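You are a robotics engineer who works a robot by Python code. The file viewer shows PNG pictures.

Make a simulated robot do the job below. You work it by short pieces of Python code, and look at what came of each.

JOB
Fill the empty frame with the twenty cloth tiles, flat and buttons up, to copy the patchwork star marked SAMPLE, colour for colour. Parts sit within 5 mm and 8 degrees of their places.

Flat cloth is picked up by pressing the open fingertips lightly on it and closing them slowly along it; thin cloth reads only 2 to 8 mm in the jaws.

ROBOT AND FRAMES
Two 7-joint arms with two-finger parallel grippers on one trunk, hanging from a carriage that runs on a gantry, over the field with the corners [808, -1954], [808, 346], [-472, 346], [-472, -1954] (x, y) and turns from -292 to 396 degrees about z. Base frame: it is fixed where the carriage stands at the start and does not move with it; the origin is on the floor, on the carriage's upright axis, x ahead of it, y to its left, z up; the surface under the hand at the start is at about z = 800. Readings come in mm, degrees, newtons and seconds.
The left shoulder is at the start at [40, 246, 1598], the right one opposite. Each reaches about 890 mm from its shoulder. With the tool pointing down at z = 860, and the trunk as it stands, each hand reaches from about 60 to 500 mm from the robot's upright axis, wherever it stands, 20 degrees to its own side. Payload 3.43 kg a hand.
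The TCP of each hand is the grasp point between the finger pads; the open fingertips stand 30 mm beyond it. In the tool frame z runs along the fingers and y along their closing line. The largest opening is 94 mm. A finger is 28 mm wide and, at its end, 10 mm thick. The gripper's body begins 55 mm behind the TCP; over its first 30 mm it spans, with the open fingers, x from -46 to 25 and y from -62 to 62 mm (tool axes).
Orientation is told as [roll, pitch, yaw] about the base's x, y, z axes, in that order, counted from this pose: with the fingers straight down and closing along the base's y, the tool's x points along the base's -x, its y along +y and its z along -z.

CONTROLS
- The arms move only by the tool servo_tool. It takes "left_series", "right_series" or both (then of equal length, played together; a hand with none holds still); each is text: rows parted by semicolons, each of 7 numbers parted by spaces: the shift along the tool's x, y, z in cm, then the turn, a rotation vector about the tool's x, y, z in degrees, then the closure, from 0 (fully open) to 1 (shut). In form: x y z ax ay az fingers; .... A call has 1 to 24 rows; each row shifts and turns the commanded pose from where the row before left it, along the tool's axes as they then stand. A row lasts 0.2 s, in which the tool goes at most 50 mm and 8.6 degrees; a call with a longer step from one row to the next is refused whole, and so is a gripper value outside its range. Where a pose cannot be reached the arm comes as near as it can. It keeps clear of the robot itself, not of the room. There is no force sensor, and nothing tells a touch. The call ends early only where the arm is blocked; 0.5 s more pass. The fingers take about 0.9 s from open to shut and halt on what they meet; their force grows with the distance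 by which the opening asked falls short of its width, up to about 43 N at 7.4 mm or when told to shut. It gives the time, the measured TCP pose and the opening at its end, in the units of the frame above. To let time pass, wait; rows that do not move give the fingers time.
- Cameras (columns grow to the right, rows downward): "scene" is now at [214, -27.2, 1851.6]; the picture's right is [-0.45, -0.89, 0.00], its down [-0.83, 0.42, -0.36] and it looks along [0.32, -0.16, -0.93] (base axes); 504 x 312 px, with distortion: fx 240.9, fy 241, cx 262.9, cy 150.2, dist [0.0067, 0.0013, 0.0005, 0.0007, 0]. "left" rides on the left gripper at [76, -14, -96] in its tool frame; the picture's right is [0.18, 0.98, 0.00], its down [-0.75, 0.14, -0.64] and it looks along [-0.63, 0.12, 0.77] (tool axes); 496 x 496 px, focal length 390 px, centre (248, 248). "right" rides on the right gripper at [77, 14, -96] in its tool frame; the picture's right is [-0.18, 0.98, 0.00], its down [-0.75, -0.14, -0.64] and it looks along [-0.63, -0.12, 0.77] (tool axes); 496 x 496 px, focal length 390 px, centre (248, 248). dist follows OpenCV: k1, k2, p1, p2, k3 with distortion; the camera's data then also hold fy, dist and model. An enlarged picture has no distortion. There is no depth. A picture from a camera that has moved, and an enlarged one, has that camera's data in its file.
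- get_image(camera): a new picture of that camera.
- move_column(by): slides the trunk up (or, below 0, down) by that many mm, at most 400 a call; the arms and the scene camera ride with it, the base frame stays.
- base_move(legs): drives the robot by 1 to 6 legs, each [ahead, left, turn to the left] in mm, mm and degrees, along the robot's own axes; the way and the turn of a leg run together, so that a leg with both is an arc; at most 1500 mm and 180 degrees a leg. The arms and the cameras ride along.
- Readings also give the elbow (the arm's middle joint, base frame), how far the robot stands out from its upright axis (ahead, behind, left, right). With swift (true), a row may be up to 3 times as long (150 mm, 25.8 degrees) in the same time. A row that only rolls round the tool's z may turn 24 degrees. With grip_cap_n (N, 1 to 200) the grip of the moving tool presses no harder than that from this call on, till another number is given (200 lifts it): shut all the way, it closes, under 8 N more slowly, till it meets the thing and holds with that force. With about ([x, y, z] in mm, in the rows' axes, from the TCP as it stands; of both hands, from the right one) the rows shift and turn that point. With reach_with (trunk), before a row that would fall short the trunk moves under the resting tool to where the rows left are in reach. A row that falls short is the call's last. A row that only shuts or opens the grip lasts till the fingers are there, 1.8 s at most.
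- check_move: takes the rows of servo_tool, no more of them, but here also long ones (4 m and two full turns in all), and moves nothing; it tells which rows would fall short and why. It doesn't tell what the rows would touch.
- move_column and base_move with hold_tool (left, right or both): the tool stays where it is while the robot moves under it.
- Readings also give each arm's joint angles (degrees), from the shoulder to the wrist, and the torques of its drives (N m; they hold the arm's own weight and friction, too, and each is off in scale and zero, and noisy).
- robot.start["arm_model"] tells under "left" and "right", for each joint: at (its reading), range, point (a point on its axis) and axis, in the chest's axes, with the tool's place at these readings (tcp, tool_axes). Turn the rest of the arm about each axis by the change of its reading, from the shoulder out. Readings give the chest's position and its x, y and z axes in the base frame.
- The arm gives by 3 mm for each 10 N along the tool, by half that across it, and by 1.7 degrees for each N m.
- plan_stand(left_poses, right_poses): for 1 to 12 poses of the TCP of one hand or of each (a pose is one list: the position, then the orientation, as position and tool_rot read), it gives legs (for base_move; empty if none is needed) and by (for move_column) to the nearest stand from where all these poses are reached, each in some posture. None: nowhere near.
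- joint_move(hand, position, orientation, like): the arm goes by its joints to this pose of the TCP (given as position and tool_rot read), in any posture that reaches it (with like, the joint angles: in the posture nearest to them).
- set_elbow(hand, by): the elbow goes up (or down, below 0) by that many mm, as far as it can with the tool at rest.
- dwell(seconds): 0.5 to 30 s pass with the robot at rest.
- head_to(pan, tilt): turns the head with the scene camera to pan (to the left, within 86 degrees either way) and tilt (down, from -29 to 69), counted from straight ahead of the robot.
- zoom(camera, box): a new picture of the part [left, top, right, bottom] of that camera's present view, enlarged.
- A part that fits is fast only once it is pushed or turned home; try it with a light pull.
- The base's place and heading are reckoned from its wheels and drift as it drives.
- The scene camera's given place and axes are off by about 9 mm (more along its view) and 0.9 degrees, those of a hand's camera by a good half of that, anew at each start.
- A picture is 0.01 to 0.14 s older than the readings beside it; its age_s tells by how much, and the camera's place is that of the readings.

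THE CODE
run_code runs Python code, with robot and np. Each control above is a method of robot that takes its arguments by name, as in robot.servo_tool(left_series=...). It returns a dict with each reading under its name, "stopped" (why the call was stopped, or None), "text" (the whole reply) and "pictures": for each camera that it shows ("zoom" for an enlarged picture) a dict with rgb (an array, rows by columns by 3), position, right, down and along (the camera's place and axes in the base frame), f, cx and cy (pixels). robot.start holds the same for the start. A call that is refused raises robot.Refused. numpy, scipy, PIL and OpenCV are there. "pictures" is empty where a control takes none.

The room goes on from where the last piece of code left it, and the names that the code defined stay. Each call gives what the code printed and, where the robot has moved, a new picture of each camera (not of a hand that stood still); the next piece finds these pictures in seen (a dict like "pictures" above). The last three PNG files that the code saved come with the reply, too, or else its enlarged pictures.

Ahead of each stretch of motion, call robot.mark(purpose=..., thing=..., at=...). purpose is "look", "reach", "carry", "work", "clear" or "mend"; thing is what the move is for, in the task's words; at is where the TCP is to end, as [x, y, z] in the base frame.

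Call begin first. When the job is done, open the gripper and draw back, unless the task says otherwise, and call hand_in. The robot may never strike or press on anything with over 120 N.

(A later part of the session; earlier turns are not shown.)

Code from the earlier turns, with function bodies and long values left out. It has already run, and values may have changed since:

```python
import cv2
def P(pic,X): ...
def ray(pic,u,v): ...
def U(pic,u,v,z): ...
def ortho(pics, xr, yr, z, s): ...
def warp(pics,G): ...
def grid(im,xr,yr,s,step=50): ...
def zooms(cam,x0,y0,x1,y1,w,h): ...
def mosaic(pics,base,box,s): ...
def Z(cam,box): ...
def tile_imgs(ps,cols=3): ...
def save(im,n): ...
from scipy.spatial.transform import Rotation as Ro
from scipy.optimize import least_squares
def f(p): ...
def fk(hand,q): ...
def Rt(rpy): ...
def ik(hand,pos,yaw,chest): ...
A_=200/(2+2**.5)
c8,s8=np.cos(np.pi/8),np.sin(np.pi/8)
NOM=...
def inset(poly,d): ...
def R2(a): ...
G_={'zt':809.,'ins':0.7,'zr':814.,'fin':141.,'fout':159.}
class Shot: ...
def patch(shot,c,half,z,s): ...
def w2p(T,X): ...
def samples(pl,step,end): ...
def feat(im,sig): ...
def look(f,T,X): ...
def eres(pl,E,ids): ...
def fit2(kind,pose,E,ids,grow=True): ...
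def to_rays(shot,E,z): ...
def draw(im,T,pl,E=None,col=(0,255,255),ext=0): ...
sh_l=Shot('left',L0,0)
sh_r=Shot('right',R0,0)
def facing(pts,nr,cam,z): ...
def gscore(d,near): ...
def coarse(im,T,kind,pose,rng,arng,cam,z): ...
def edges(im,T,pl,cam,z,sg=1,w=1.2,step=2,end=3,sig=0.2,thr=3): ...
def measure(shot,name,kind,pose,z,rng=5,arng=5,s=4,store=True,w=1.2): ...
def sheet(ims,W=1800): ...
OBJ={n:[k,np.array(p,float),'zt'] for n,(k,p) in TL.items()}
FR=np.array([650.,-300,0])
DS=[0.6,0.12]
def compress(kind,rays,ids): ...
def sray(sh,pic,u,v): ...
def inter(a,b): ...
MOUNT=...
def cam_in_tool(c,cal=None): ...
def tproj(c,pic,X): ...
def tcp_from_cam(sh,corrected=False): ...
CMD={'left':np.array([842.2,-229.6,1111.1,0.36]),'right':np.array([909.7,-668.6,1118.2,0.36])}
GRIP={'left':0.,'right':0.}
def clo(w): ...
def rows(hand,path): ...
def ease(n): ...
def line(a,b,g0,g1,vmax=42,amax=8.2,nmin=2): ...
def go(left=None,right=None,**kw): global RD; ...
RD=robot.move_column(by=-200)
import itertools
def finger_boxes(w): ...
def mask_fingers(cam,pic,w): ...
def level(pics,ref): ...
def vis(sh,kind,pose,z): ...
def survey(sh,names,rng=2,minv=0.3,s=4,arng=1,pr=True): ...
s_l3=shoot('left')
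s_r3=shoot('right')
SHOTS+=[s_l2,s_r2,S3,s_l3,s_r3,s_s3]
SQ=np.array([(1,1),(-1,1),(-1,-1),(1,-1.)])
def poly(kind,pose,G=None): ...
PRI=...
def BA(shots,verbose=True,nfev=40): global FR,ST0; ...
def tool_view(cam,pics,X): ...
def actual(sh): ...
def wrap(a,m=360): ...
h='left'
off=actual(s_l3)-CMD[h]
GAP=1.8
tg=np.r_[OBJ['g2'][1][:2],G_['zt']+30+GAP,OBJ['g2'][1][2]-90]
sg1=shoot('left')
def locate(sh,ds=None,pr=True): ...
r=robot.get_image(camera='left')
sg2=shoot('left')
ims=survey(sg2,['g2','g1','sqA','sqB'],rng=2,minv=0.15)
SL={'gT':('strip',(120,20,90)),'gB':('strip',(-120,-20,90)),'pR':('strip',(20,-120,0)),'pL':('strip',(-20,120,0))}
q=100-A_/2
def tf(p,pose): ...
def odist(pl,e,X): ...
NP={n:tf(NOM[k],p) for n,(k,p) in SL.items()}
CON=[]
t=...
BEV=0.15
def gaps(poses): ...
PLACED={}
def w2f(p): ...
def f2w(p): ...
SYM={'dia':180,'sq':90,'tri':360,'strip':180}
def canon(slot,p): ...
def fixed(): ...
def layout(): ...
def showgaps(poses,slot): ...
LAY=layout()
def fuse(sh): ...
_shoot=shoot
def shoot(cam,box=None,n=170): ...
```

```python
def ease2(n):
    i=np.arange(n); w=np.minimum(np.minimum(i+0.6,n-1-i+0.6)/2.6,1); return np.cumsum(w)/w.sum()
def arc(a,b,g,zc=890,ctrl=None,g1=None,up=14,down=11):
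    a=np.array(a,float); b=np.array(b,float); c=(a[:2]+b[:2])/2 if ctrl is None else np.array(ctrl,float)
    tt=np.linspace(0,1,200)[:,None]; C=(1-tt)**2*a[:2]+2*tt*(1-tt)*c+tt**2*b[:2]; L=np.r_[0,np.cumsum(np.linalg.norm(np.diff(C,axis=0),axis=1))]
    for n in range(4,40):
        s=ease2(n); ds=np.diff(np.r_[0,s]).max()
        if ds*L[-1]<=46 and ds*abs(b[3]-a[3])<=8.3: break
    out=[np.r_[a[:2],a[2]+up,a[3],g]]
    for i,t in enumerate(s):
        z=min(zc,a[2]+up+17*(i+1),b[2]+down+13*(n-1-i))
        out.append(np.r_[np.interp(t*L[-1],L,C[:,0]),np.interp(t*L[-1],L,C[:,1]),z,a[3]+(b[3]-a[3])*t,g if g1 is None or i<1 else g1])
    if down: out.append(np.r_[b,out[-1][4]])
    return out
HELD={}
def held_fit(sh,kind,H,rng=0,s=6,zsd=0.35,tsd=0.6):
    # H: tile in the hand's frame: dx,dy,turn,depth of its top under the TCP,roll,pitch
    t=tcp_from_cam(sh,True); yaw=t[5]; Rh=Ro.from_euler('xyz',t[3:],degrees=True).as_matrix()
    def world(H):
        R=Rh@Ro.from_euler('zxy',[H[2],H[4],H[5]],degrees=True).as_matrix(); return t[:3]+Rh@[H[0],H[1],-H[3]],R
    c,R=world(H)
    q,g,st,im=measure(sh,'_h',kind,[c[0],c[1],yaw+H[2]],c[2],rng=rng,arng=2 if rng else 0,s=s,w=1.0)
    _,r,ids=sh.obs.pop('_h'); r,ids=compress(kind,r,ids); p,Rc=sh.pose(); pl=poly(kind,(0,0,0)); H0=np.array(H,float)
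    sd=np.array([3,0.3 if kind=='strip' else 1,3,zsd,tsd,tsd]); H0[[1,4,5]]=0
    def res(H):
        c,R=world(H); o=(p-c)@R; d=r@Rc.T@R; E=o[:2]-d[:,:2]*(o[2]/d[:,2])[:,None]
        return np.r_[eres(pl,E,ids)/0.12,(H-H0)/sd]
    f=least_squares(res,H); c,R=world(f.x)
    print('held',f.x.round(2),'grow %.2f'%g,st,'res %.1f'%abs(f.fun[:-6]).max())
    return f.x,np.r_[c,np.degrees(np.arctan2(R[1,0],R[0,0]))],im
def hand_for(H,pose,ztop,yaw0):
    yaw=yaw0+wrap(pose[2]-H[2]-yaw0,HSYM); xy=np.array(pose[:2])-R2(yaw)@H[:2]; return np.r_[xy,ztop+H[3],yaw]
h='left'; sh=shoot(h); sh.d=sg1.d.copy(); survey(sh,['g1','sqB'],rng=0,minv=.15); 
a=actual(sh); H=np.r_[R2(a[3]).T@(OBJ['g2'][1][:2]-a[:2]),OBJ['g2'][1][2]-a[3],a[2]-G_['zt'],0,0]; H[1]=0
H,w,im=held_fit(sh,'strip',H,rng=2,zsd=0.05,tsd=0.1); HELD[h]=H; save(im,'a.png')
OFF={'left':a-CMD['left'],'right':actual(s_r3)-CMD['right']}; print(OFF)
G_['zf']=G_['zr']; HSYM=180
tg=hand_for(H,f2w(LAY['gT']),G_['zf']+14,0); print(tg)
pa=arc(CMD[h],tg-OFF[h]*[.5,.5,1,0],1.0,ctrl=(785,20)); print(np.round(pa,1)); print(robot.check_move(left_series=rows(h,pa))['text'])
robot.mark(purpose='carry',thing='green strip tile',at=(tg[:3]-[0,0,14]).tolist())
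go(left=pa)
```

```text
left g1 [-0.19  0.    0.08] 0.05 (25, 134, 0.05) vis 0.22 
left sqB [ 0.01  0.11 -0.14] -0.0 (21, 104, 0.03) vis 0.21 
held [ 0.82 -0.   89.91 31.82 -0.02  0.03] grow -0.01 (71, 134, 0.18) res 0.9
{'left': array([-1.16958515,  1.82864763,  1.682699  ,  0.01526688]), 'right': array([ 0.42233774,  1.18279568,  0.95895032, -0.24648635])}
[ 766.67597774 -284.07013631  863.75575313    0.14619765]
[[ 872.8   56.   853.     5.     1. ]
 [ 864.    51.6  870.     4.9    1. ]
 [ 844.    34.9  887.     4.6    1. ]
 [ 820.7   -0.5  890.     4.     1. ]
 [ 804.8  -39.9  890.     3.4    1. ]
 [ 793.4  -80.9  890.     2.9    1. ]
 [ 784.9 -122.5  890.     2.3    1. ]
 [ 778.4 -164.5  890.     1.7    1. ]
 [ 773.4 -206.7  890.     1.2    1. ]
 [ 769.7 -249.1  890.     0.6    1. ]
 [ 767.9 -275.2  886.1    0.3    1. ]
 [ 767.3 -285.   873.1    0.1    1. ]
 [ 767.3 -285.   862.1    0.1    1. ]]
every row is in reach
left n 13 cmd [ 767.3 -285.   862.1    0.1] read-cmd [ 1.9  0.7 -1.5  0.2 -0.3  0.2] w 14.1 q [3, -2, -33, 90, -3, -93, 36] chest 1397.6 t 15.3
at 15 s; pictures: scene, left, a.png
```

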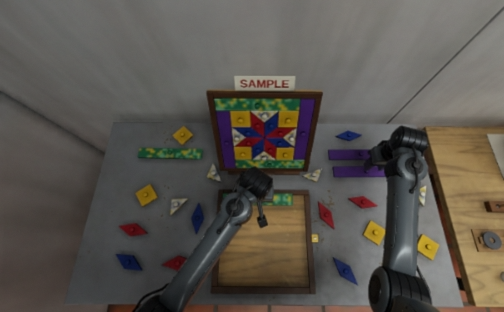

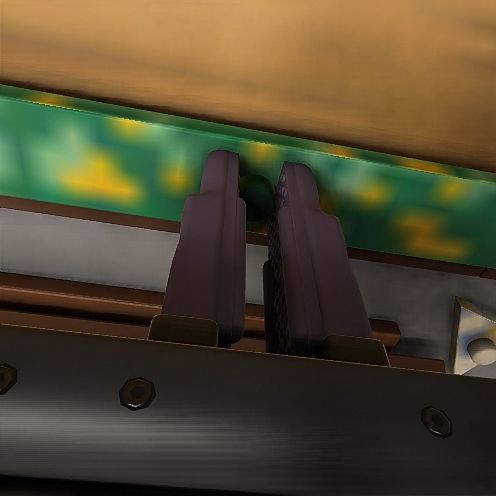

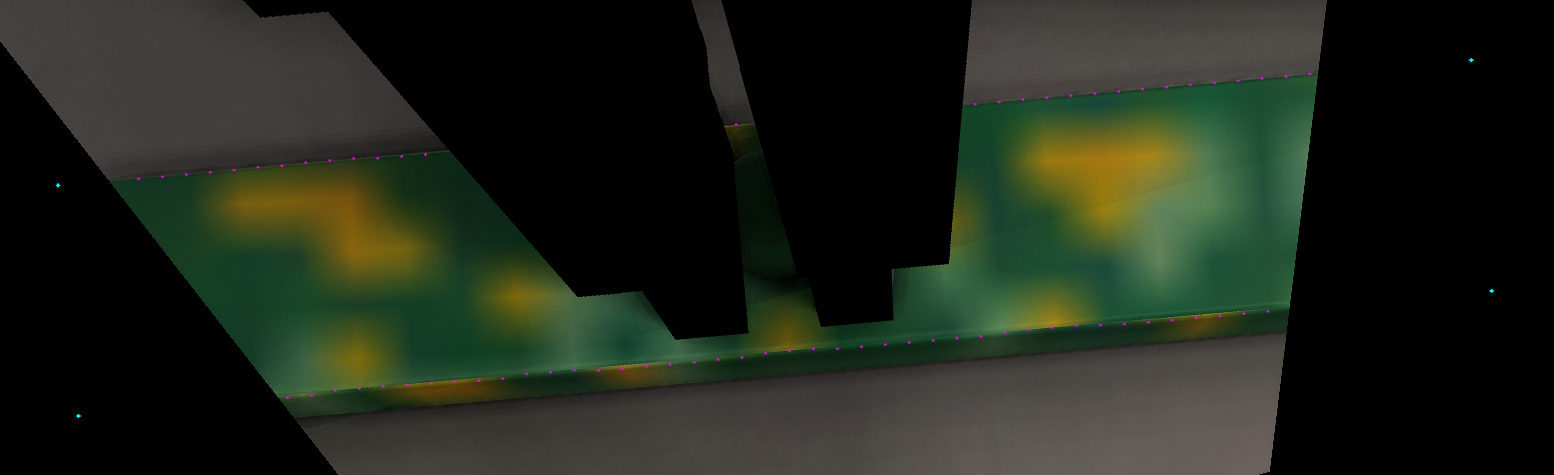

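```python
import copy
def masked(sh,hulls):
    s=copy.copy(sh); s.pics=[]
    for p,cp in zip(sh.pics,sh.cpics()):
        im=p['rgb'].copy()
        for X in hulls:
            X=X[(X-cp['position'])@cp['along']>20]
            if len(X)>2: cv2.fillConvexPoly(im,np.round(cv2.convexHull(np.clip(P(cp,X),-2e4,2e4).astype(np.float32))).astype(np.int32),(0,0,0))
        s.pics.append(dict(p,rgb=im))
    return s
def prism(kind,pose,z,m=0.8):
    pl=inset(poly(kind,pose),-m); return np.r_[np.c_[pl,np.full(len(pl),z+.5)],np.c_[pl,np.full(len(pl),z-9.3)]]
SPH=np.array([v for v in itertools.product((-1,-.4,.4,1),repeat=3) if max(map(abs,v))==1]); SPH=SPH/np.linalg.norm(SPH,axis=1)[:,None]
def arm_hulls(rd):
    out=[]; Rc=np.array(rd['chest axes']).T; c=np.array(rd['chest position'])
    for h in('left','right'):
        tcp,R,J=fk(h,rd[h+'_joint angles']); J=J@Rc.T+c; t=np.array(rd[h+'_position']); R=Rt(rd[h+'_tool_rot'])
        out+=[np.r_[J[1]+SPH*70,J[3]+SPH*72],np.r_[J[3]+SPH*55,J[4]+SPH*48],np.r_[J[4]+SPH*55,J[5]+SPH*64],np.r_[J[5]+SPH*55,t-R[:,2]*110+SPH*50]]
        for b in finger_boxes(rd[h+'_gripper_width'])[:6]+[np.array(list(itertools.product((-48,28),(-60,60),(-53,-110))))]: out.append(t+(b*[1.15,1.1,1])@R.T)
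        out.append(np.r_[t+R@(MOUNT[h][0]+[5,0,-8])+SPH*30,t-R[:,2]*130+SPH*20])
    return out
def scene_shot(box=(205,178,325,300)):
    s=shoot('scene',box); return masked(s,arm_hulls(RD))
h='left'; sh=shoot(h); H,w,im=held_fit(sh,'strip',HELD[h]); 
sm=masked(sh,[prism('strip',w[[0,1,3]],w[2])]); ims=survey(sm,['fin','fout','t1','t3'],rng=2,minv=0.2,s=4); locate(sm); sh.d=sm.d
H,w,im=held_fit(sh,'strip',HELD[h]); print('tile',w.round(2),'target',f2w(LAY['gT']).round(2),'hand',tcp_from_cam(sh,True).round(2))
save(sheet(ims),'a.png')
ss=scene_shot((175,160,345,300)); s2=masked(ss,[prism('strip',w[[0,1,3]],w[2])]); ims=survey(s2,['fin','fout','t1','t3','rR1','t2','bR2'],rng=0,s=3); locate(s2); ss.d=s2.d
q,g,st,im=measure(ss,'x','strip',w[[0,1,3]],w[2],rng=0,s=6,store=False); print(q.round(2),g,st); save(im,'b.png')
save(ortho(ss.cpics(),(470,900),(-560,-60),G_['zr'],2),'c.png')
```

```text
held [ 0.98  0.   89.81 31.8  -0.06 -0.07] grow 0.08 (69, 134, 0.14) res 0.1
left fout [-0.02 -0.2  -0.02] 0.0 (33, 308, 0.05) vis 0.11 
left t1 [ 0.2  -1.88 -0.19] 0.0 (23, 87, 0.03) vis 0.27 
locate left [-0.24  0.7   0.34  0.09  0.01  0.13] sd [0.41 0.48 0.47 0.08 0.1  0.07] max res 0.5
held [ 0.95 -0.   89.87 31.81  0.02 -0.05] grow 0.06 (70, 134, 0.15) res 0.0
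tile [ 769.48 -284.08  829.68   90.32] target [ 767.49 -284.07   90.06] hand [ 768.42 -284.23  861.49    0.25   -0.2     0.44]
scene fin [ 0.16  0.23 -0.03] 0.14 (148, 276, 0.17) vis 0.55 
scene fout [ 0.58  0.38 -0.07] 0.37 (190, 308, 0.11) vis 0.62 
scene t1 [ 0.08 -0.12  0.08] 0.05 (87, 87, 0.1) vis 1.00 
scene t3 [ 0.03 -0.02  0.04] -0.04 (86, 87, 0.08) vis 1.00 
scene rR1 [ 0.13 -0.11  0.08] -0.16 (100, 100, 0.11) vis 1.00 
scene t2 [-0.06  0.07  0.18] -0.0 (47, 87, 0.09) vis 0.53 
scene bR2 [ 0.24 -0.1   0.42] -0.07 (47, 100, 0.09) vis 0.48 
locate scene [-0.09 -0.16 -0.04  0.01  0.   -0.  ] sd [0.55 0.55 0.27 0.04 0.04 0.02] max res 1.8
[ 769.08 -283.51   90.29] -0.11264891724281943 (29, 134, 0.13)
at 15 s; pictures: a.png, b.png, c.png
```

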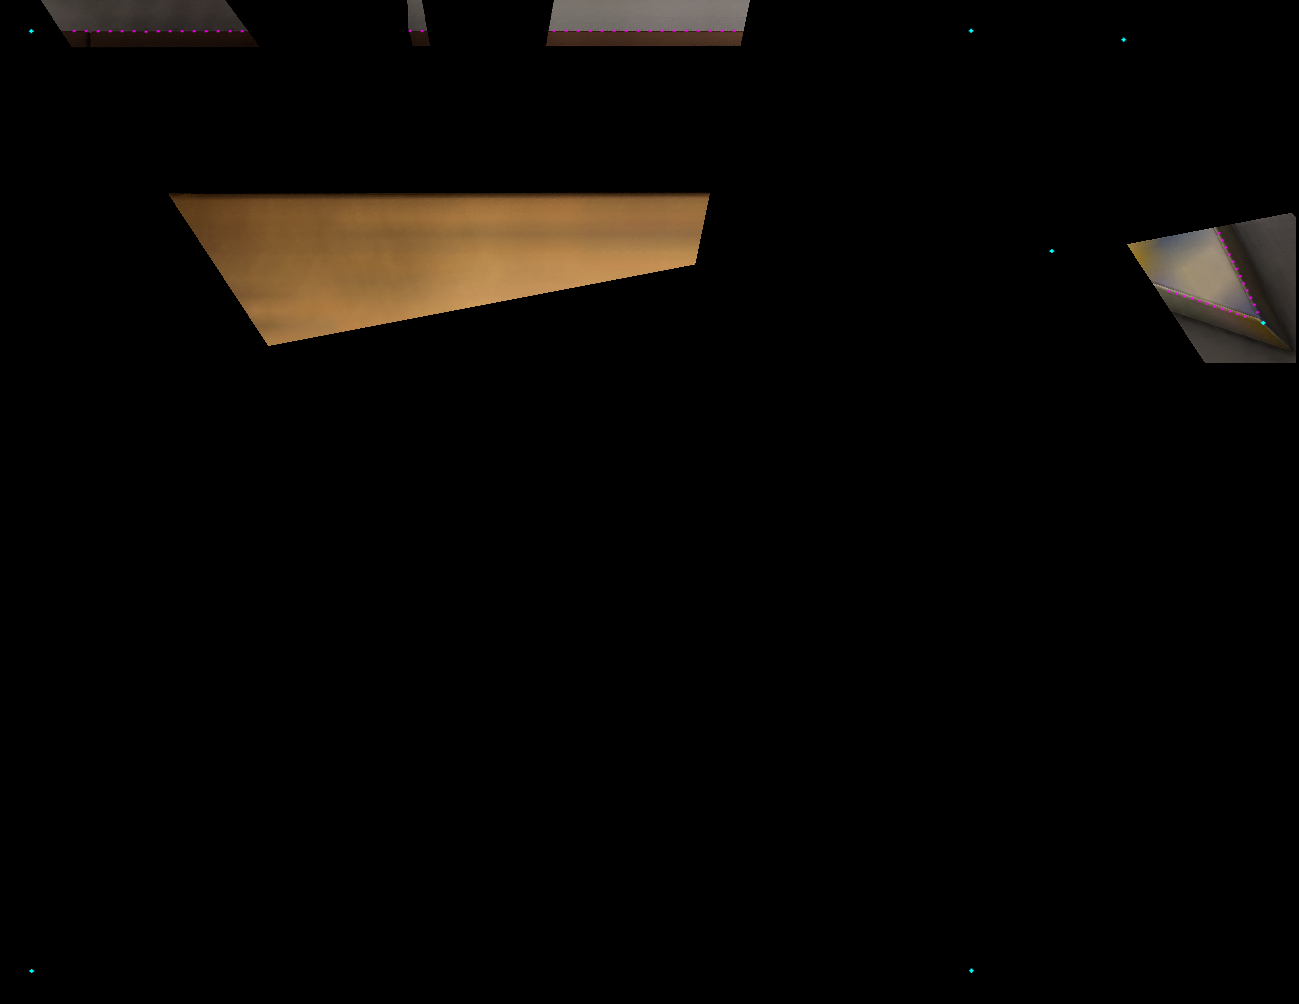

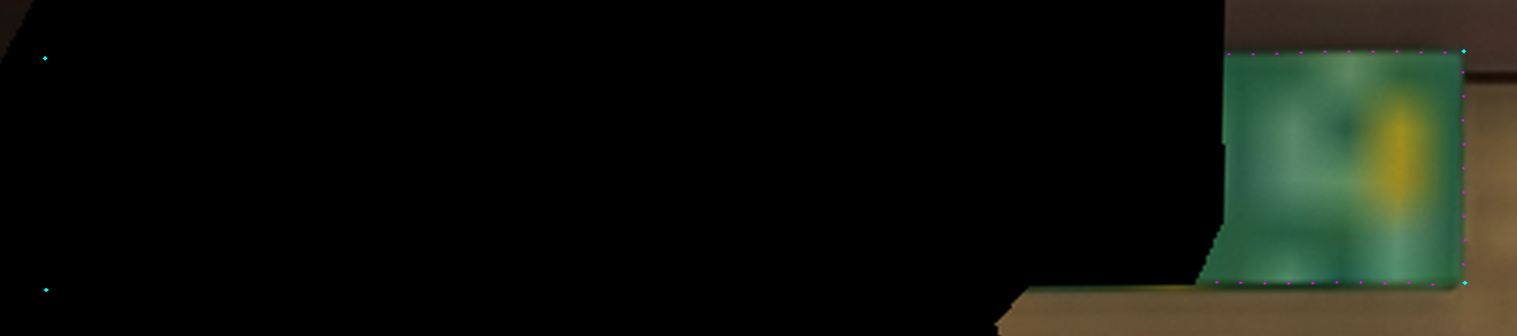

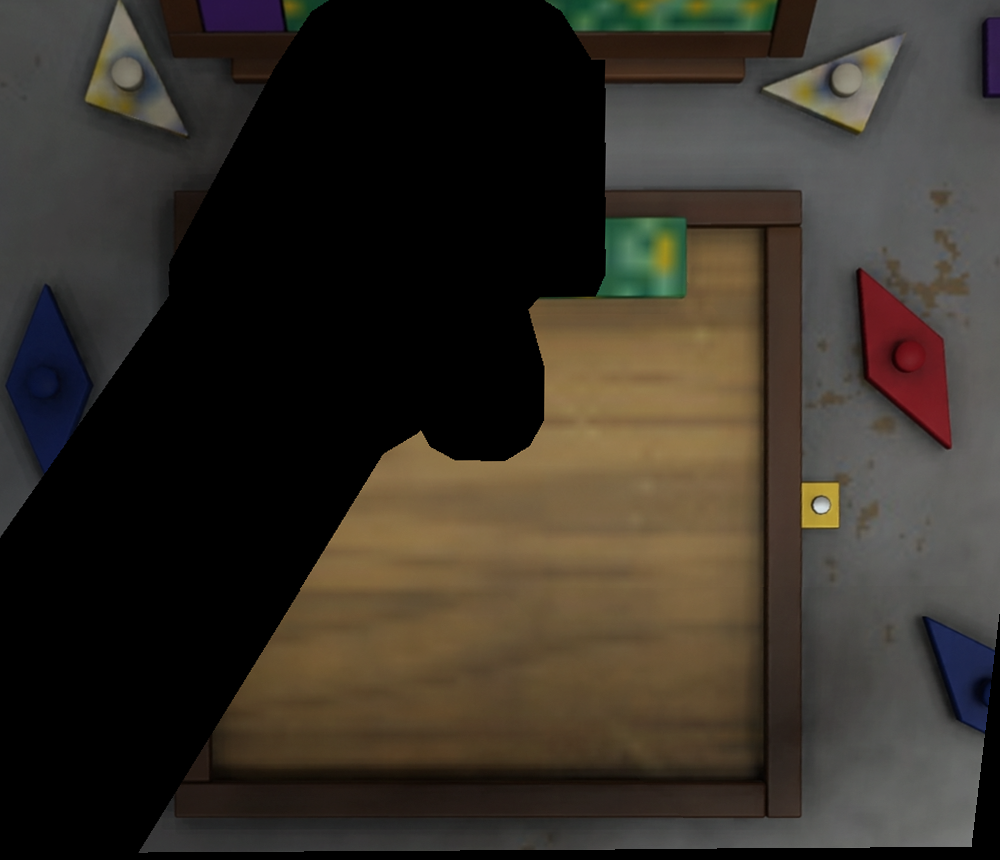

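```python
HELD[h]=H
sm.rd=sh.rd; SHOTS.append(sm)
c0=CMD[h].copy(); d=np.array([767.49-1.0-769.3,-284.07-0.6+283.7,-10.6,-0.24])
go(left=[np.r_[c0+d*[1,1,0.1,1],1],np.r_[c0+d*[1,1,0.6,1],1],np.r_[c0+d,1]])
def check(h,kind,names,scene=True,rng=1.5,show=True):
    sh=shoot(h); H,w,im=held_fit(sh,kind,HELD[h])
    sm=masked(sh,[prism(kind,w[[0,1,3]],w[2])]); ims=survey(sm,names,rng=rng,minv=0.15,s=5); locate(sm); sh.d=sm.d
    H,w,im=held_fit(sh,kind,HELD[h]); t=tcp_from_cam(sh,True)
    print('HAND tile',w.round(2),'hand',t.round(2),'off',(actual(sh)-CMD[h]).round(2)); out=[im]; q=None
    if scene:
        ss=scene_shot(); s2=masked(ss,[prism(kind,w[[0,1,3]],w[2])]); survey(s2,['fin','fout']+list(PLACED.values()),rng=0,s=3,pr=False); locate(s2); ss.d=s2.d
        if vis(ss,kind,w[[0,1,3]],w[2])>0.08:
            q,g,st,im=measure(ss,'x',kind,w[[0,1,3]],w[2],rng=0,s=5,store=False); print('SCENE tile',q.round(2),round(g,2),st); out.append(im)
    if show: save(sheet(out),'a.png')
    return sh,sm,H,w,q
sh,sm,H,w,q=check(h,'strip',['fin','fout','t1','t3'])
```

```text
left n 3 cmd [ 764.5 -286.   851.5   -0.1] read-cmd [ 1.   1.  -0.1  0.1 -0.1 -0.1] w 14.1 q [2, -1, -34, 89, -3, -92, 36] chest 1397.6 t 16.1
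held [ 1.01 -0.   89.87 31.81 -0.01 -0.01] grow 0.05 (72, 134, 0.15) res 0.0
left fout [0.39 2.1  0.06] 0.0 (31, 308, 0.07) vis 0.10 
locate left [-0.16 -0.   -0.14  0.02  0.02 -0.02] sd [0.47 0.6  0.49 0.1  0.1  0.09] max res 0.1
held [ 0.95 -0.   89.91 31.81  0.05 -0.02] grow 0.05 (72, 134, 0.16) res 0.0
HAND tile [ 766.31 -285.32  819.72   89.74] hand [ 765.31 -285.42  851.52    0.19   -0.09   -0.17] off [ 0.86  0.54  0.05 -0.08]
locate scene [ 0.05 -0.05 -0.81 -0.02  0.03  0.02] sd [0.57 0.57 0.41 0.04 0.04 0.05] max res 1.3
SCENE tile [ 766.1  -284.82   89.5 ] 0.06 (26, 134, 0.15)
at 16 s; pictures: scene, left, a.png
```

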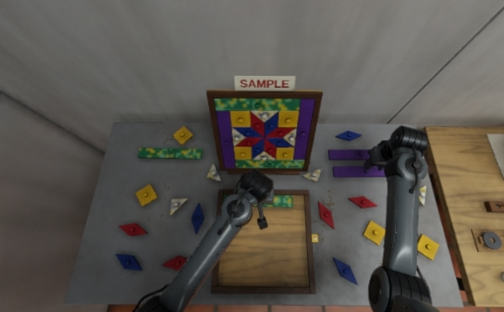

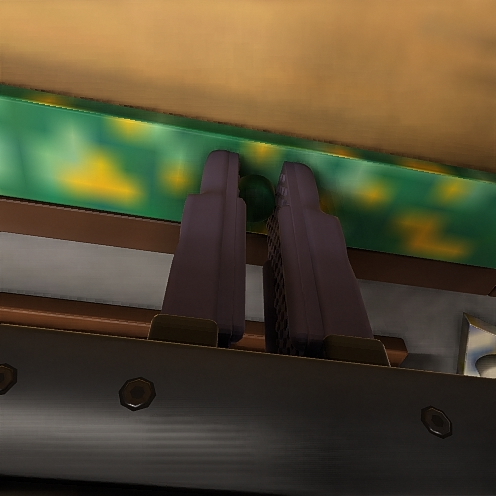

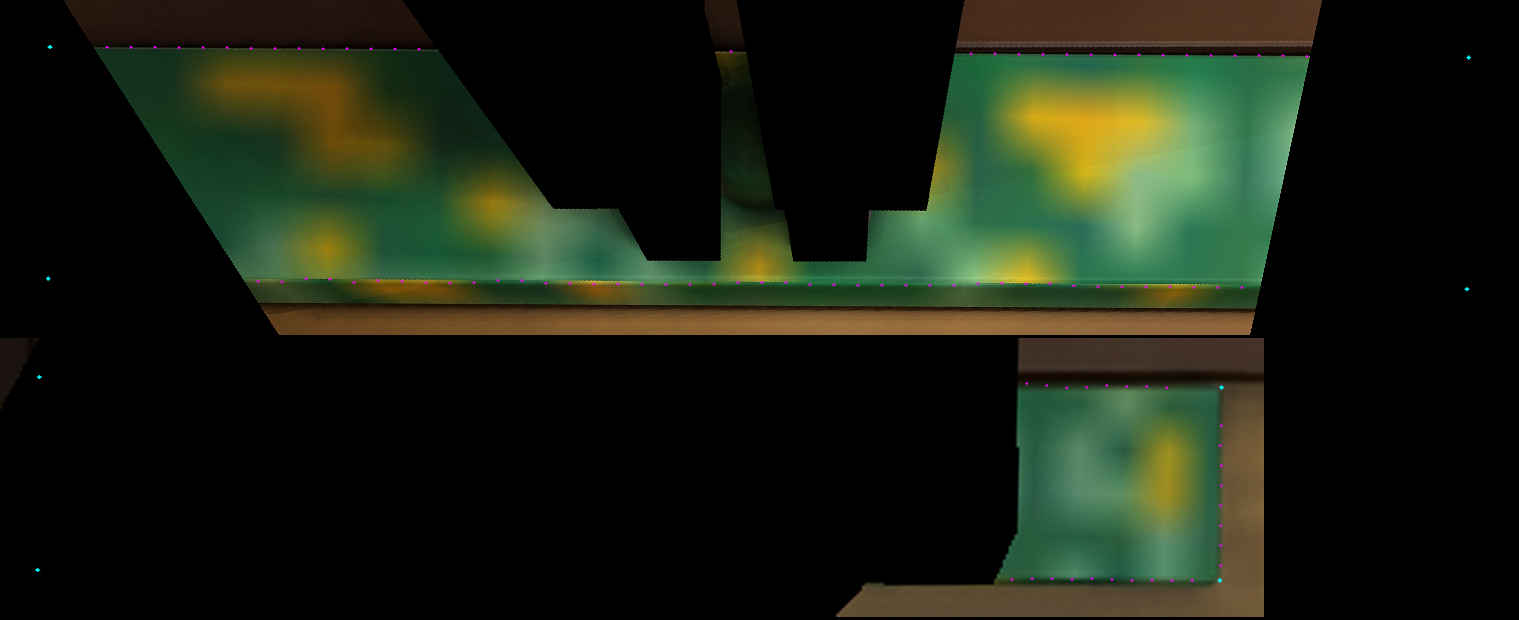

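```python
c0=CMD[h].copy(); d=np.array([1.25,0.9,-2.4,0.33])
go(left=[np.r_[c0+d*[1,1,0.3,1],1],np.r_[c0+d,1]])
sh,sm,H,w,q=check(h,'strip',['fin','fout','t1','t3']); print(RD['left_joint torques'])
```

```text
left n 2 cmd [ 765.7 -285.1  849.1    0.2] read-cmd [ 0.9 -0.   0.6  0.2 -0.1  0.1] w 14.1 q [2, -2, -33, 89, -3, -91, 36] chest 1397.6 t 17.0
held [ 0.99 -0.   89.94 31.81  0.09 -0.02] grow 0.05 (71, 134, 0.16) res 0.1
left fout [0.03 1.7  0.05] 0.0 (30, 308, 0.07) vis 0.10 
locate left [-0.01 -0.   -0.01  0.02  0.   -0.02] sd [0.47 0.6  0.49 0.1  0.1  0.09] max res 0.1
held [ 0.99 -0.   89.95 31.8   0.1  -0.05] grow 0.06 (70, 134, 0.16) res 0.1
HAND tile [ 767.24 -284.66  818.19   90.27] hand [ 766.19 -284.77  849.99    0.19   -0.11    0.32] off [0.49 0.28 0.91 0.08]
locate scene [ 0.05 -0.06 -0.84 -0.02  0.03  0.01] sd [0.57 0.57 0.41 0.04 0.04 0.05] max res 1.1
SCENE tile [ 767.05 -284.4    90.11] -0.06 (28, 134, 0.11)
[10.4, -6.02, 0.84, 8.72, -0.19, 0.08, -0.01]
at 17 s; pictures: scene, a.png
```

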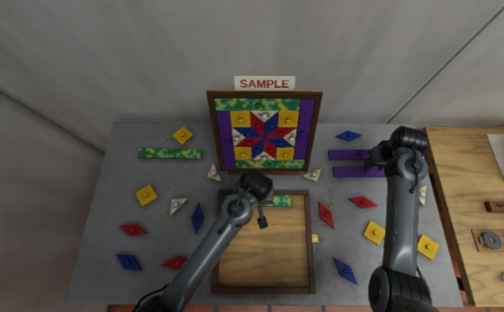

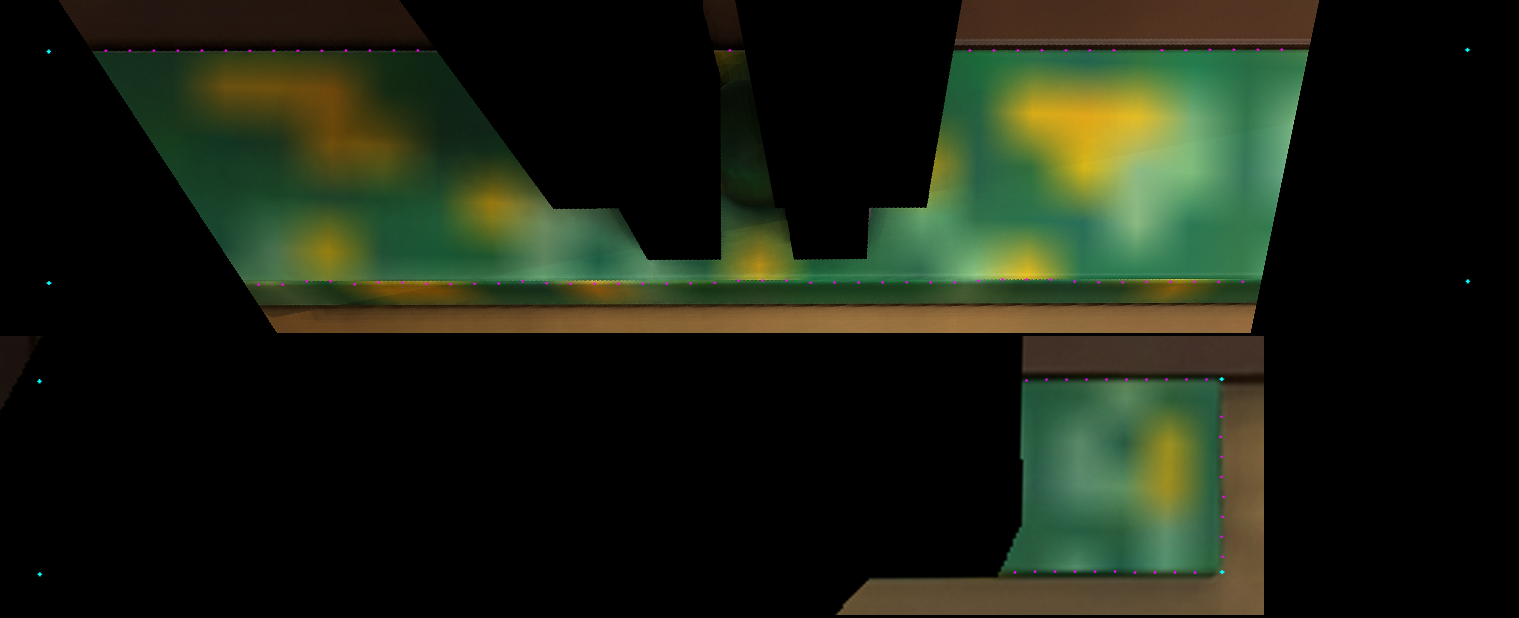

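```python
OPEN=clo(27)
def pick_pose(n,yaw,dz=0): return np.r_[OBJ[n][1][:2],G_['zt']+30+GAP+dz,yaw]
def release(h,name,slot,w,nxt,ctrl=None,thing=None,zc=890):
    robot.mark(purpose='clear',thing=thing,at=[float(CMD[h][0]),float(CMD[h][1]),float(CMD[h][2]+14)])
    go(**{h:[np.r_[CMD[h],OPEN]]})
    OBJ[name+'@']=[OBJ[name][0],np.array(w)[[0,1,3]],'zf']; PLACED[slot]=name+'@'; LOOSE.remove(name)
    pa=arc(CMD[h],nxt[0],OPEN,ctrl=ctrl,zc=zc,down=0)
    ck=robot.check_move(**{h+'_series':rows(h,pa)})['text']
    if 'every row' not in ck: print(ck); return False
    robot.mark(purpose='reach',thing=nxt[1],at=[float(v) for v in nxt[0][:2]]+[G_['zt']+30+GAP])
    go(**{h:pa}); return True
LOOSE=[n for n in OBJ]
def review(box=(205,178,325,300),ba=True):
    global LAY
    ss=scene_shot(box); ims=survey(ss,['fin','fout']+list(PLACED.values())+LOOSE,rng=0,s=4,pr=False,minv=0.4); locate(ss,pr=False)
    ims=survey(ss,['fin','fout']+LOOSE,rng=0,s=4,pr=False,minv=0.4)
    survey(ss,list(PLACED.values()),rng=0,s=5,minv=0.4)
    SHOTS.append(ss)
    if ba: BA(SHOTS)
    LAY=layout(); showgaps(fixed(),list(PLACED)[-1])
    im=ortho(ss.cpics(),(FR[0]-165,FR[0]+165),(FR[1]-165,FR[1]+165),G_['zf'],3); T=(FR[0]+165,FR[1]+165,3)
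    for n in PLACED.values(): draw(im,T,poly(*OBJ[n][:2]))
    save(im,'r.png'); return ss
release('left','g2','gT',w,(pick_pose('g1',OBJ['g1'][1][2]-90,42),'second green strip tile'),ctrl=(800,-20),thing='green strip tile')
ss=review()
```

```text
left n 1 cmd [ 765.7 -285.1  849.1    0.2] read-cmd [ 0.9 -0.   0.4  0.1 -0.1  0.1] w 27.0 q [2, -1, -33, 89, -3, -91, 36] chest 1397.6 t 17.7
left n 12 cmd [943.   45.8 882.7  -1.1] read-cmd [ 0.4  2.7  1.7 -0.1  0.1  0.2] w 27.0 q [24, 5, 12, 66, -12, -90, -3] chest 1397.6 t 20.6
scene g2@ [-0.24  0.15  0.07] -0.09 (130, 134, 0.13) vis 1.00 
scene [-2.65 -8.87  9.34  0.79  0.03 -0.13] +- [0.93 0.92 0.95 0.07 0.07 0.07]
left [-1.54 -2.49  4.3  -0.57 -0.12 -0.05] +- [0.3  0.38 0.52 0.1  0.1  0.07]
right [-4.35 -3.29 -1.13  0.12 -0.13  0.21] +- [0.34 0.39 0.54 0.1  0.11 0.07]
zt 808.85(0.67) zr 817.75(0.71) zf 816.15(1.47) fin 139.86(0.16) fout 156.70(0.18) hw 13.79(0.12) hg 47.67(0.08) tz 29.94(0.39) i_dia 1.04(0.03) i_sq 0.99(0.04) i_tri 0.81(0.04) i_sw 0.70(0.04) i_sl 1.77(0.14) FR [ 648.01 -304.26    0.06] [0.39 0.42 0.06]
rms 0.5 ft 0.25 bad []
gT gaps {} [[1.86, 1.64], [0.42, 1.8]]
at 21 s; pictures: scene, left, r.png
```

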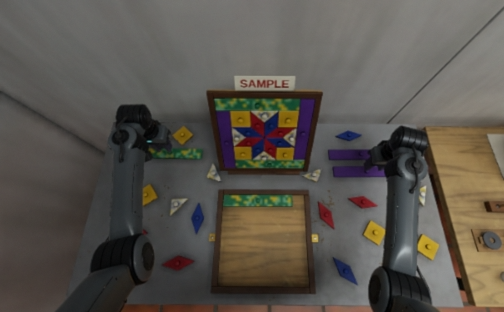

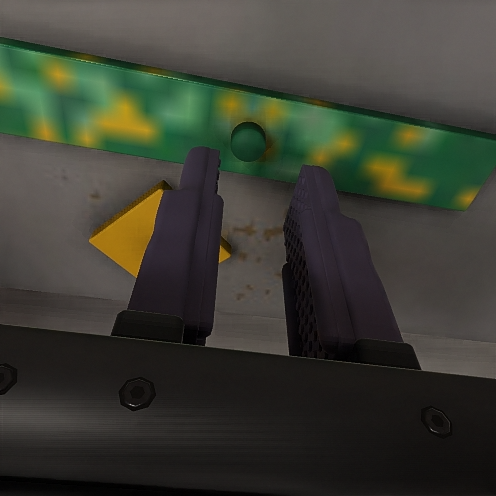

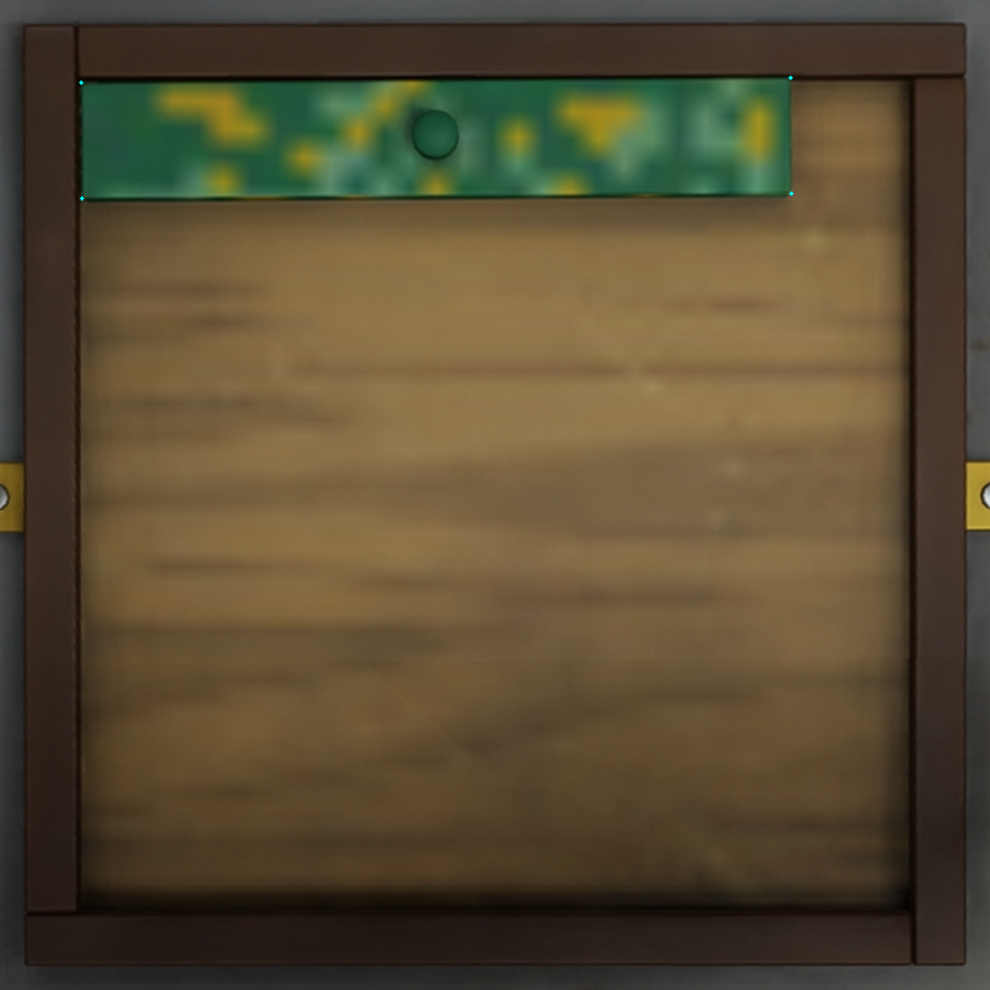

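```python
PRI['zf']=(817.9,0.4); G_['zf']=817.9
def remeasure(h,name):
    sh=shoot(h); ims=survey(sh,LOOSE+['fout'],rng=2,minv=0.15,s=4); locate(sh); SHOTS.append(sh)
    k,p,_=OBJ[name]; q,g,st,im=measure(sh,name,k,p,G_['zt'],rng=0,s=5,store=False)
    off=actual(sh)-CMD[h]; print('tile',q.round(2),'model',p.round(2),'off',off.round(2)); return sh,off,im
def grasp(h,name,thing):
    sh,off,im=remeasure(h,name); k,p,_=OBJ[name]
    tg=pick_pose(name,CMD[h][3]+off[3]); assert np.linalg.norm(tg[:2]-CMD[h][:2])<9
    robot.mark(purpose='reach',thing=thing,at=tg[:3].tolist())
    a=CMD[h].copy(); b=tg-off
    pa=[np.r_[a+(b-a)*[u,u,v,u],GRIP[h]] for u,v in((.6,.2),(1,.55),(1,.85),(1,1))]+[np.r_[b,1.0]]
    go(**{h:pa},grip_cap_n=25)
    s2=shoot(h); sm=masked(s2,[prism(k,p,G_['zt'],2.5)]); survey(sm,[n for n in LOOSE if n!=name]+['fout'],rng=1,minv=.15,pr=False); locate(sm); s2.d=sm.d
    a=actual(s2); H=np.r_[R2(a[3]).T@(p[:2]-a[:2]),p[2]-a[3],a[2]-G_['zt'],0,0]; print('expected',H.round(2)); H[1]=0
    H,w,im2=held_fit(s2,k,H,rng=2,zsd=0.3,tsd=0.1); HELD[h]=H; OFF[h]=a-CMD[h]; save(sheet([im,im2]),'a.png')
    return 11<RD[h+'_gripper_width']<18
print(grasp('right','p2','purple strip tile'))
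```

```text
right p1 [-0.23  0.18 -0.02] 0.03 (57, 134, 0.05) vis 0.44 
right p2 [-0.21  0.08 -0.01] -0.04 (108, 134, 0.05) vis 0.81 
locate right [ 0.15  0.    0.02 -0.02 -0.01 -0.  ] sd [0.26 0.42 0.36 0.07 0.08 0.06] max res 0.4
tile [ 876.63 -674.46   90.53] model [ 876.64 -674.42   90.54] off [ 0.03  0.89  0.48 -0.26]
right n 5 cmd [ 876.6 -675.3  840.2    0.6] read-cmd [-1.3  0.6  1.5  0.1  0.1 -0.3] w 13.9 q [12, 3, 15, 75, 0, -88, -16] chest 1397.6 t 23.1
locate right [ 0.47  0.01  0.09 -0.03 -0.    0.01] sd [0.43 0.6  0.46 0.09 0.1  0.1 ] max res 0.8
expected [ 0.3   0.03 90.23 32.56  0.    0.  ]
held [ 0.18  0.   90.26 32.45 -0.   -0.02] grow 0.04 (77, 134, 0.05) res 0.3
True
at 23 s; pictures: scene, right, a.png
```

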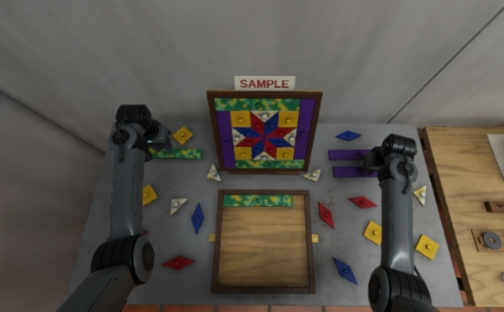

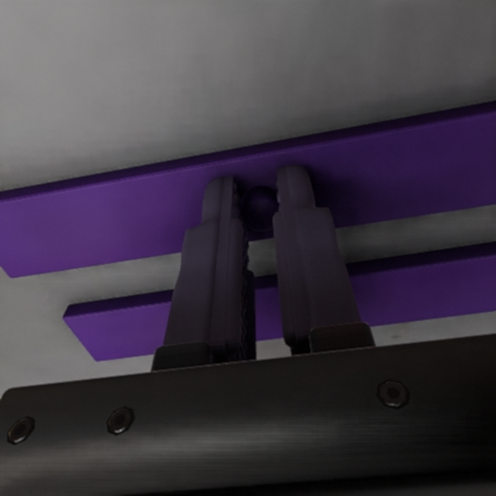

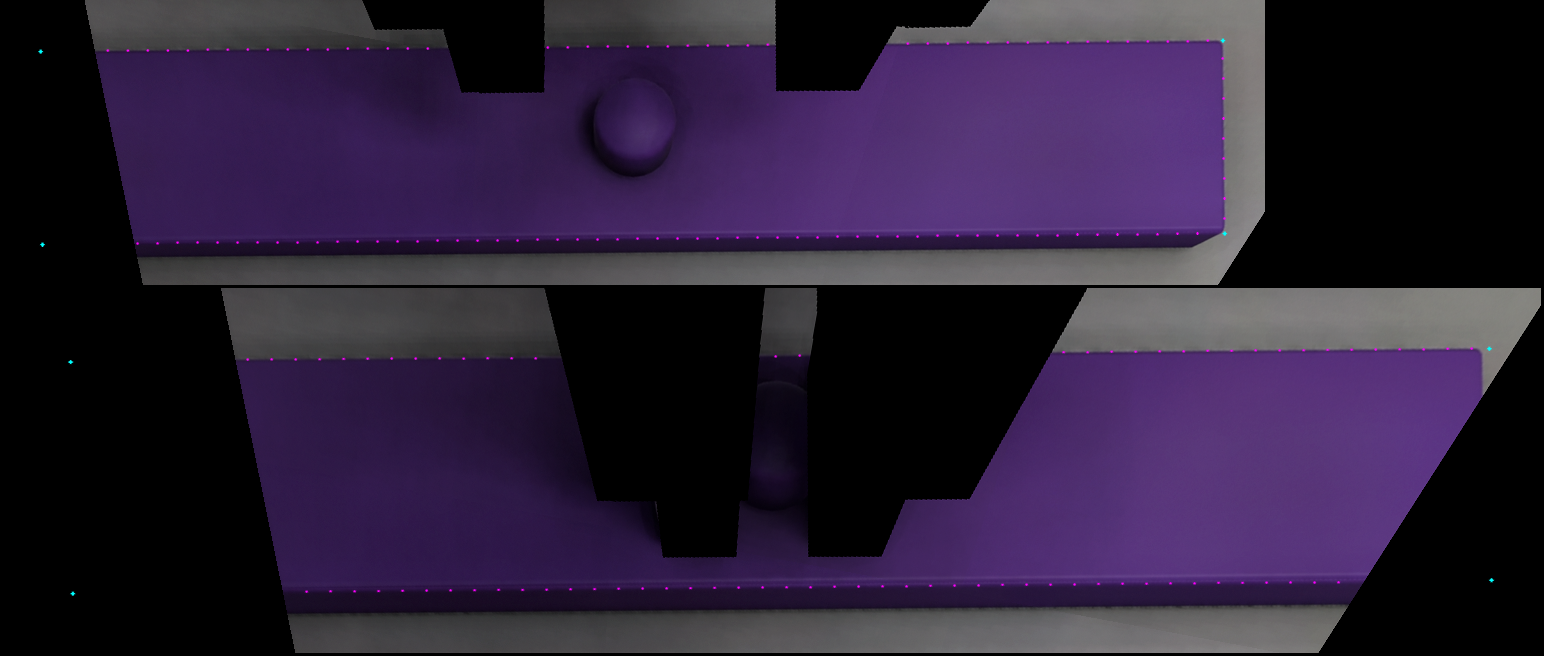

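```python
def slot_world(slot,cur=None):
    p=f2w(LAY[slot])
    if cur is not None: p[2]=cur+wrap(p[2]-cur,SYM[SL[slot][0]])
    return p
def carry(h,slot,yaw0,thing,ctrl=None,hov=14.5,zc=890):
    global HSYM
    HSYM=SYM[SL[slot][0]]; tg=hand_for(HELD[h],slot_world(slot),G_['zf']+hov,yaw0)
    pa=arc(CMD[h],tg-[0.4,0.8,0.3,0],1.0,ctrl=ctrl,zc=zc); ck=robot.check_move(**{h+'_series':rows(h,pa)})['text']
    if 'every row' not in ck: print(ck); return False
    robot.mark(purpose='carry',thing=thing,at=(tg[:3]-[0,0,hov]).tolist()); go(**{h:pa}); return True
def look_here(h,slot,scene=True):
    k=SL[slot][0]; sh,sm,H,w,q=check(h,k,['fin','fout']+list(PLACED.values())+[n for n in LOOSE if n!=CUR[h]],scene=scene)
    t=slot_world(slot,w[3]); HELD[h]=H
    print('to go: hand cam',(t-w[[0,1,3]]).round(2),'scene',None if q is None else (t-q).round(2),'height %.2f'%(w[2]-G_['zf']))
    return sh,sm,w,q,t
CUR={'right':'p2'}
if carry('right','pR',90,'purple strip tile'): sh,sm,w,q,t=look_here('right','pR')
```

```text
right n 16 cmd [ 667.7 -425.   864.5   89.8] read-cmd [-2.5  1.4  0.5 -0.1  0.2 -0.1] w 13.7 q [-19, 4, -17, 112, -31, -93, -41] chest 1397.6 t 26.8
held [-1.99 -0.   90.6  32.46 -0.01 -0.01] grow 0.78 (39, 134, 0.03) res 0.0
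right fin [-1.88  2.1  -0.03] -0.0 (13, 276, 0.03) vis 0.22 REJ
right fout [-1.96  0.56  0.03] 0.0 (55, 308, 0.07) vis 0.18 
right g2@ [-2.33  0.4   0.04] -0.12 (21, 134, 0.15) vis 0.15 
locate right [ 1.33 -0.53  0.2  -0.03 -0.09 -0.1 ] sd [0.37 0.29 0.47 0.1  0.09 0.09] max res 1.4
held [-2.   -0.   90.56 32.46 -0.01 -0.01] grow 0.76 (10, 134, 0.02) res 0.1
HAND tile [ 666.68 -424.86  833.1  -179.8 ] hand [ 666.57 -422.8   865.56   -0.22    0.09   89.64] off [-1.09  2.23  1.01 -0.16]
locate scene [ 0.02 -0.02 -0.09  0.   -0.    0.05] sd [0.57 0.57 0.36 0.04 0.04 0.04] max res 1.8
SCENE tile [ 666.45 -422.97 -180.13] -0.6 (19, 134, 0.08)
to go: hand cam [ 1.37  0.8  -0.13] scene [ 1.6  -1.09  0.19] height 15.20
at 27 s; pictures: scene, right, a.png
```

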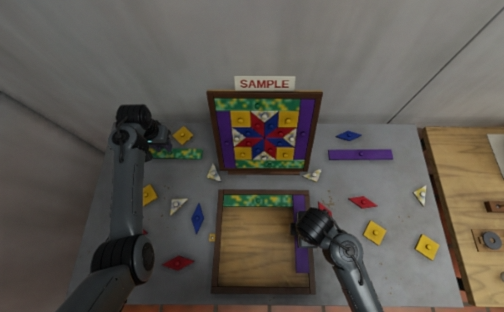

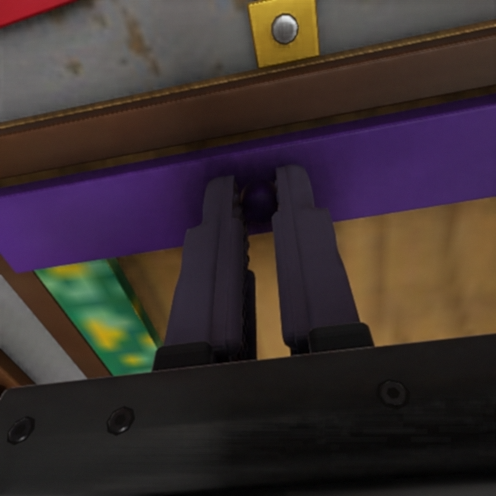

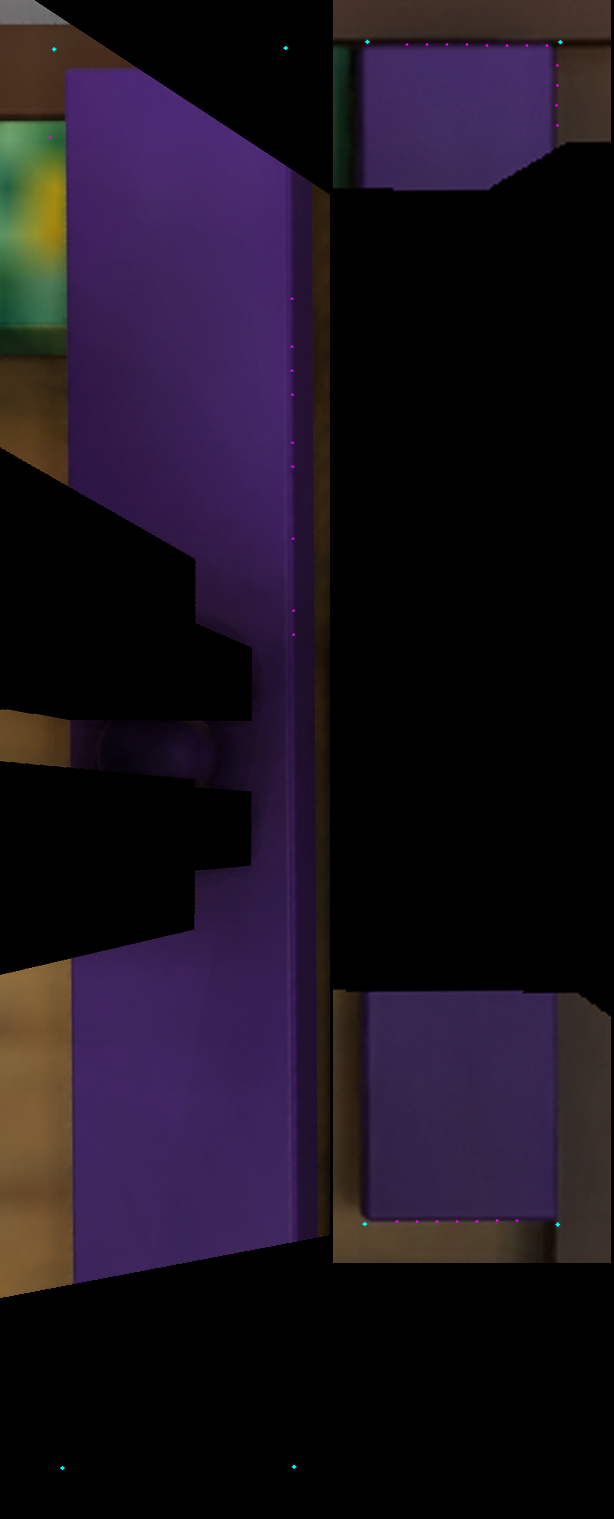

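```python
h='right'
H=np.array([0.18,0,90.26,32.45,0,0])
for it in range(3): H,w,im=held_fit(sh,'strip',H,rng=3 if it==0 else 0,zsd=3,tsd=3)
print(w); save(np.rot90(im).copy(),'a.png')
save(tile_imgs([Z('right',[200,140,324,264]),Z('right',[0,170,124,294])],2),'b.png')
```

```text
held [-1.42 -0.   90.62 34.29  0.04  1.32] grow -0.57 (76, 134, 0.05) res 0.0
held [-1.14  0.   90.63 34.78  0.05  0.96] grow -0.29 (77, 134, 0.05) res 0.0
held [-0.92  0.   90.63 35.14  0.07  0.7 ] grow -0.22 (79, 134, 0.05) res 0.0
[ 666.69624522 -423.78491421  830.42270302 -179.72695847]
at 27 s; pictures: a.png, b.png
```

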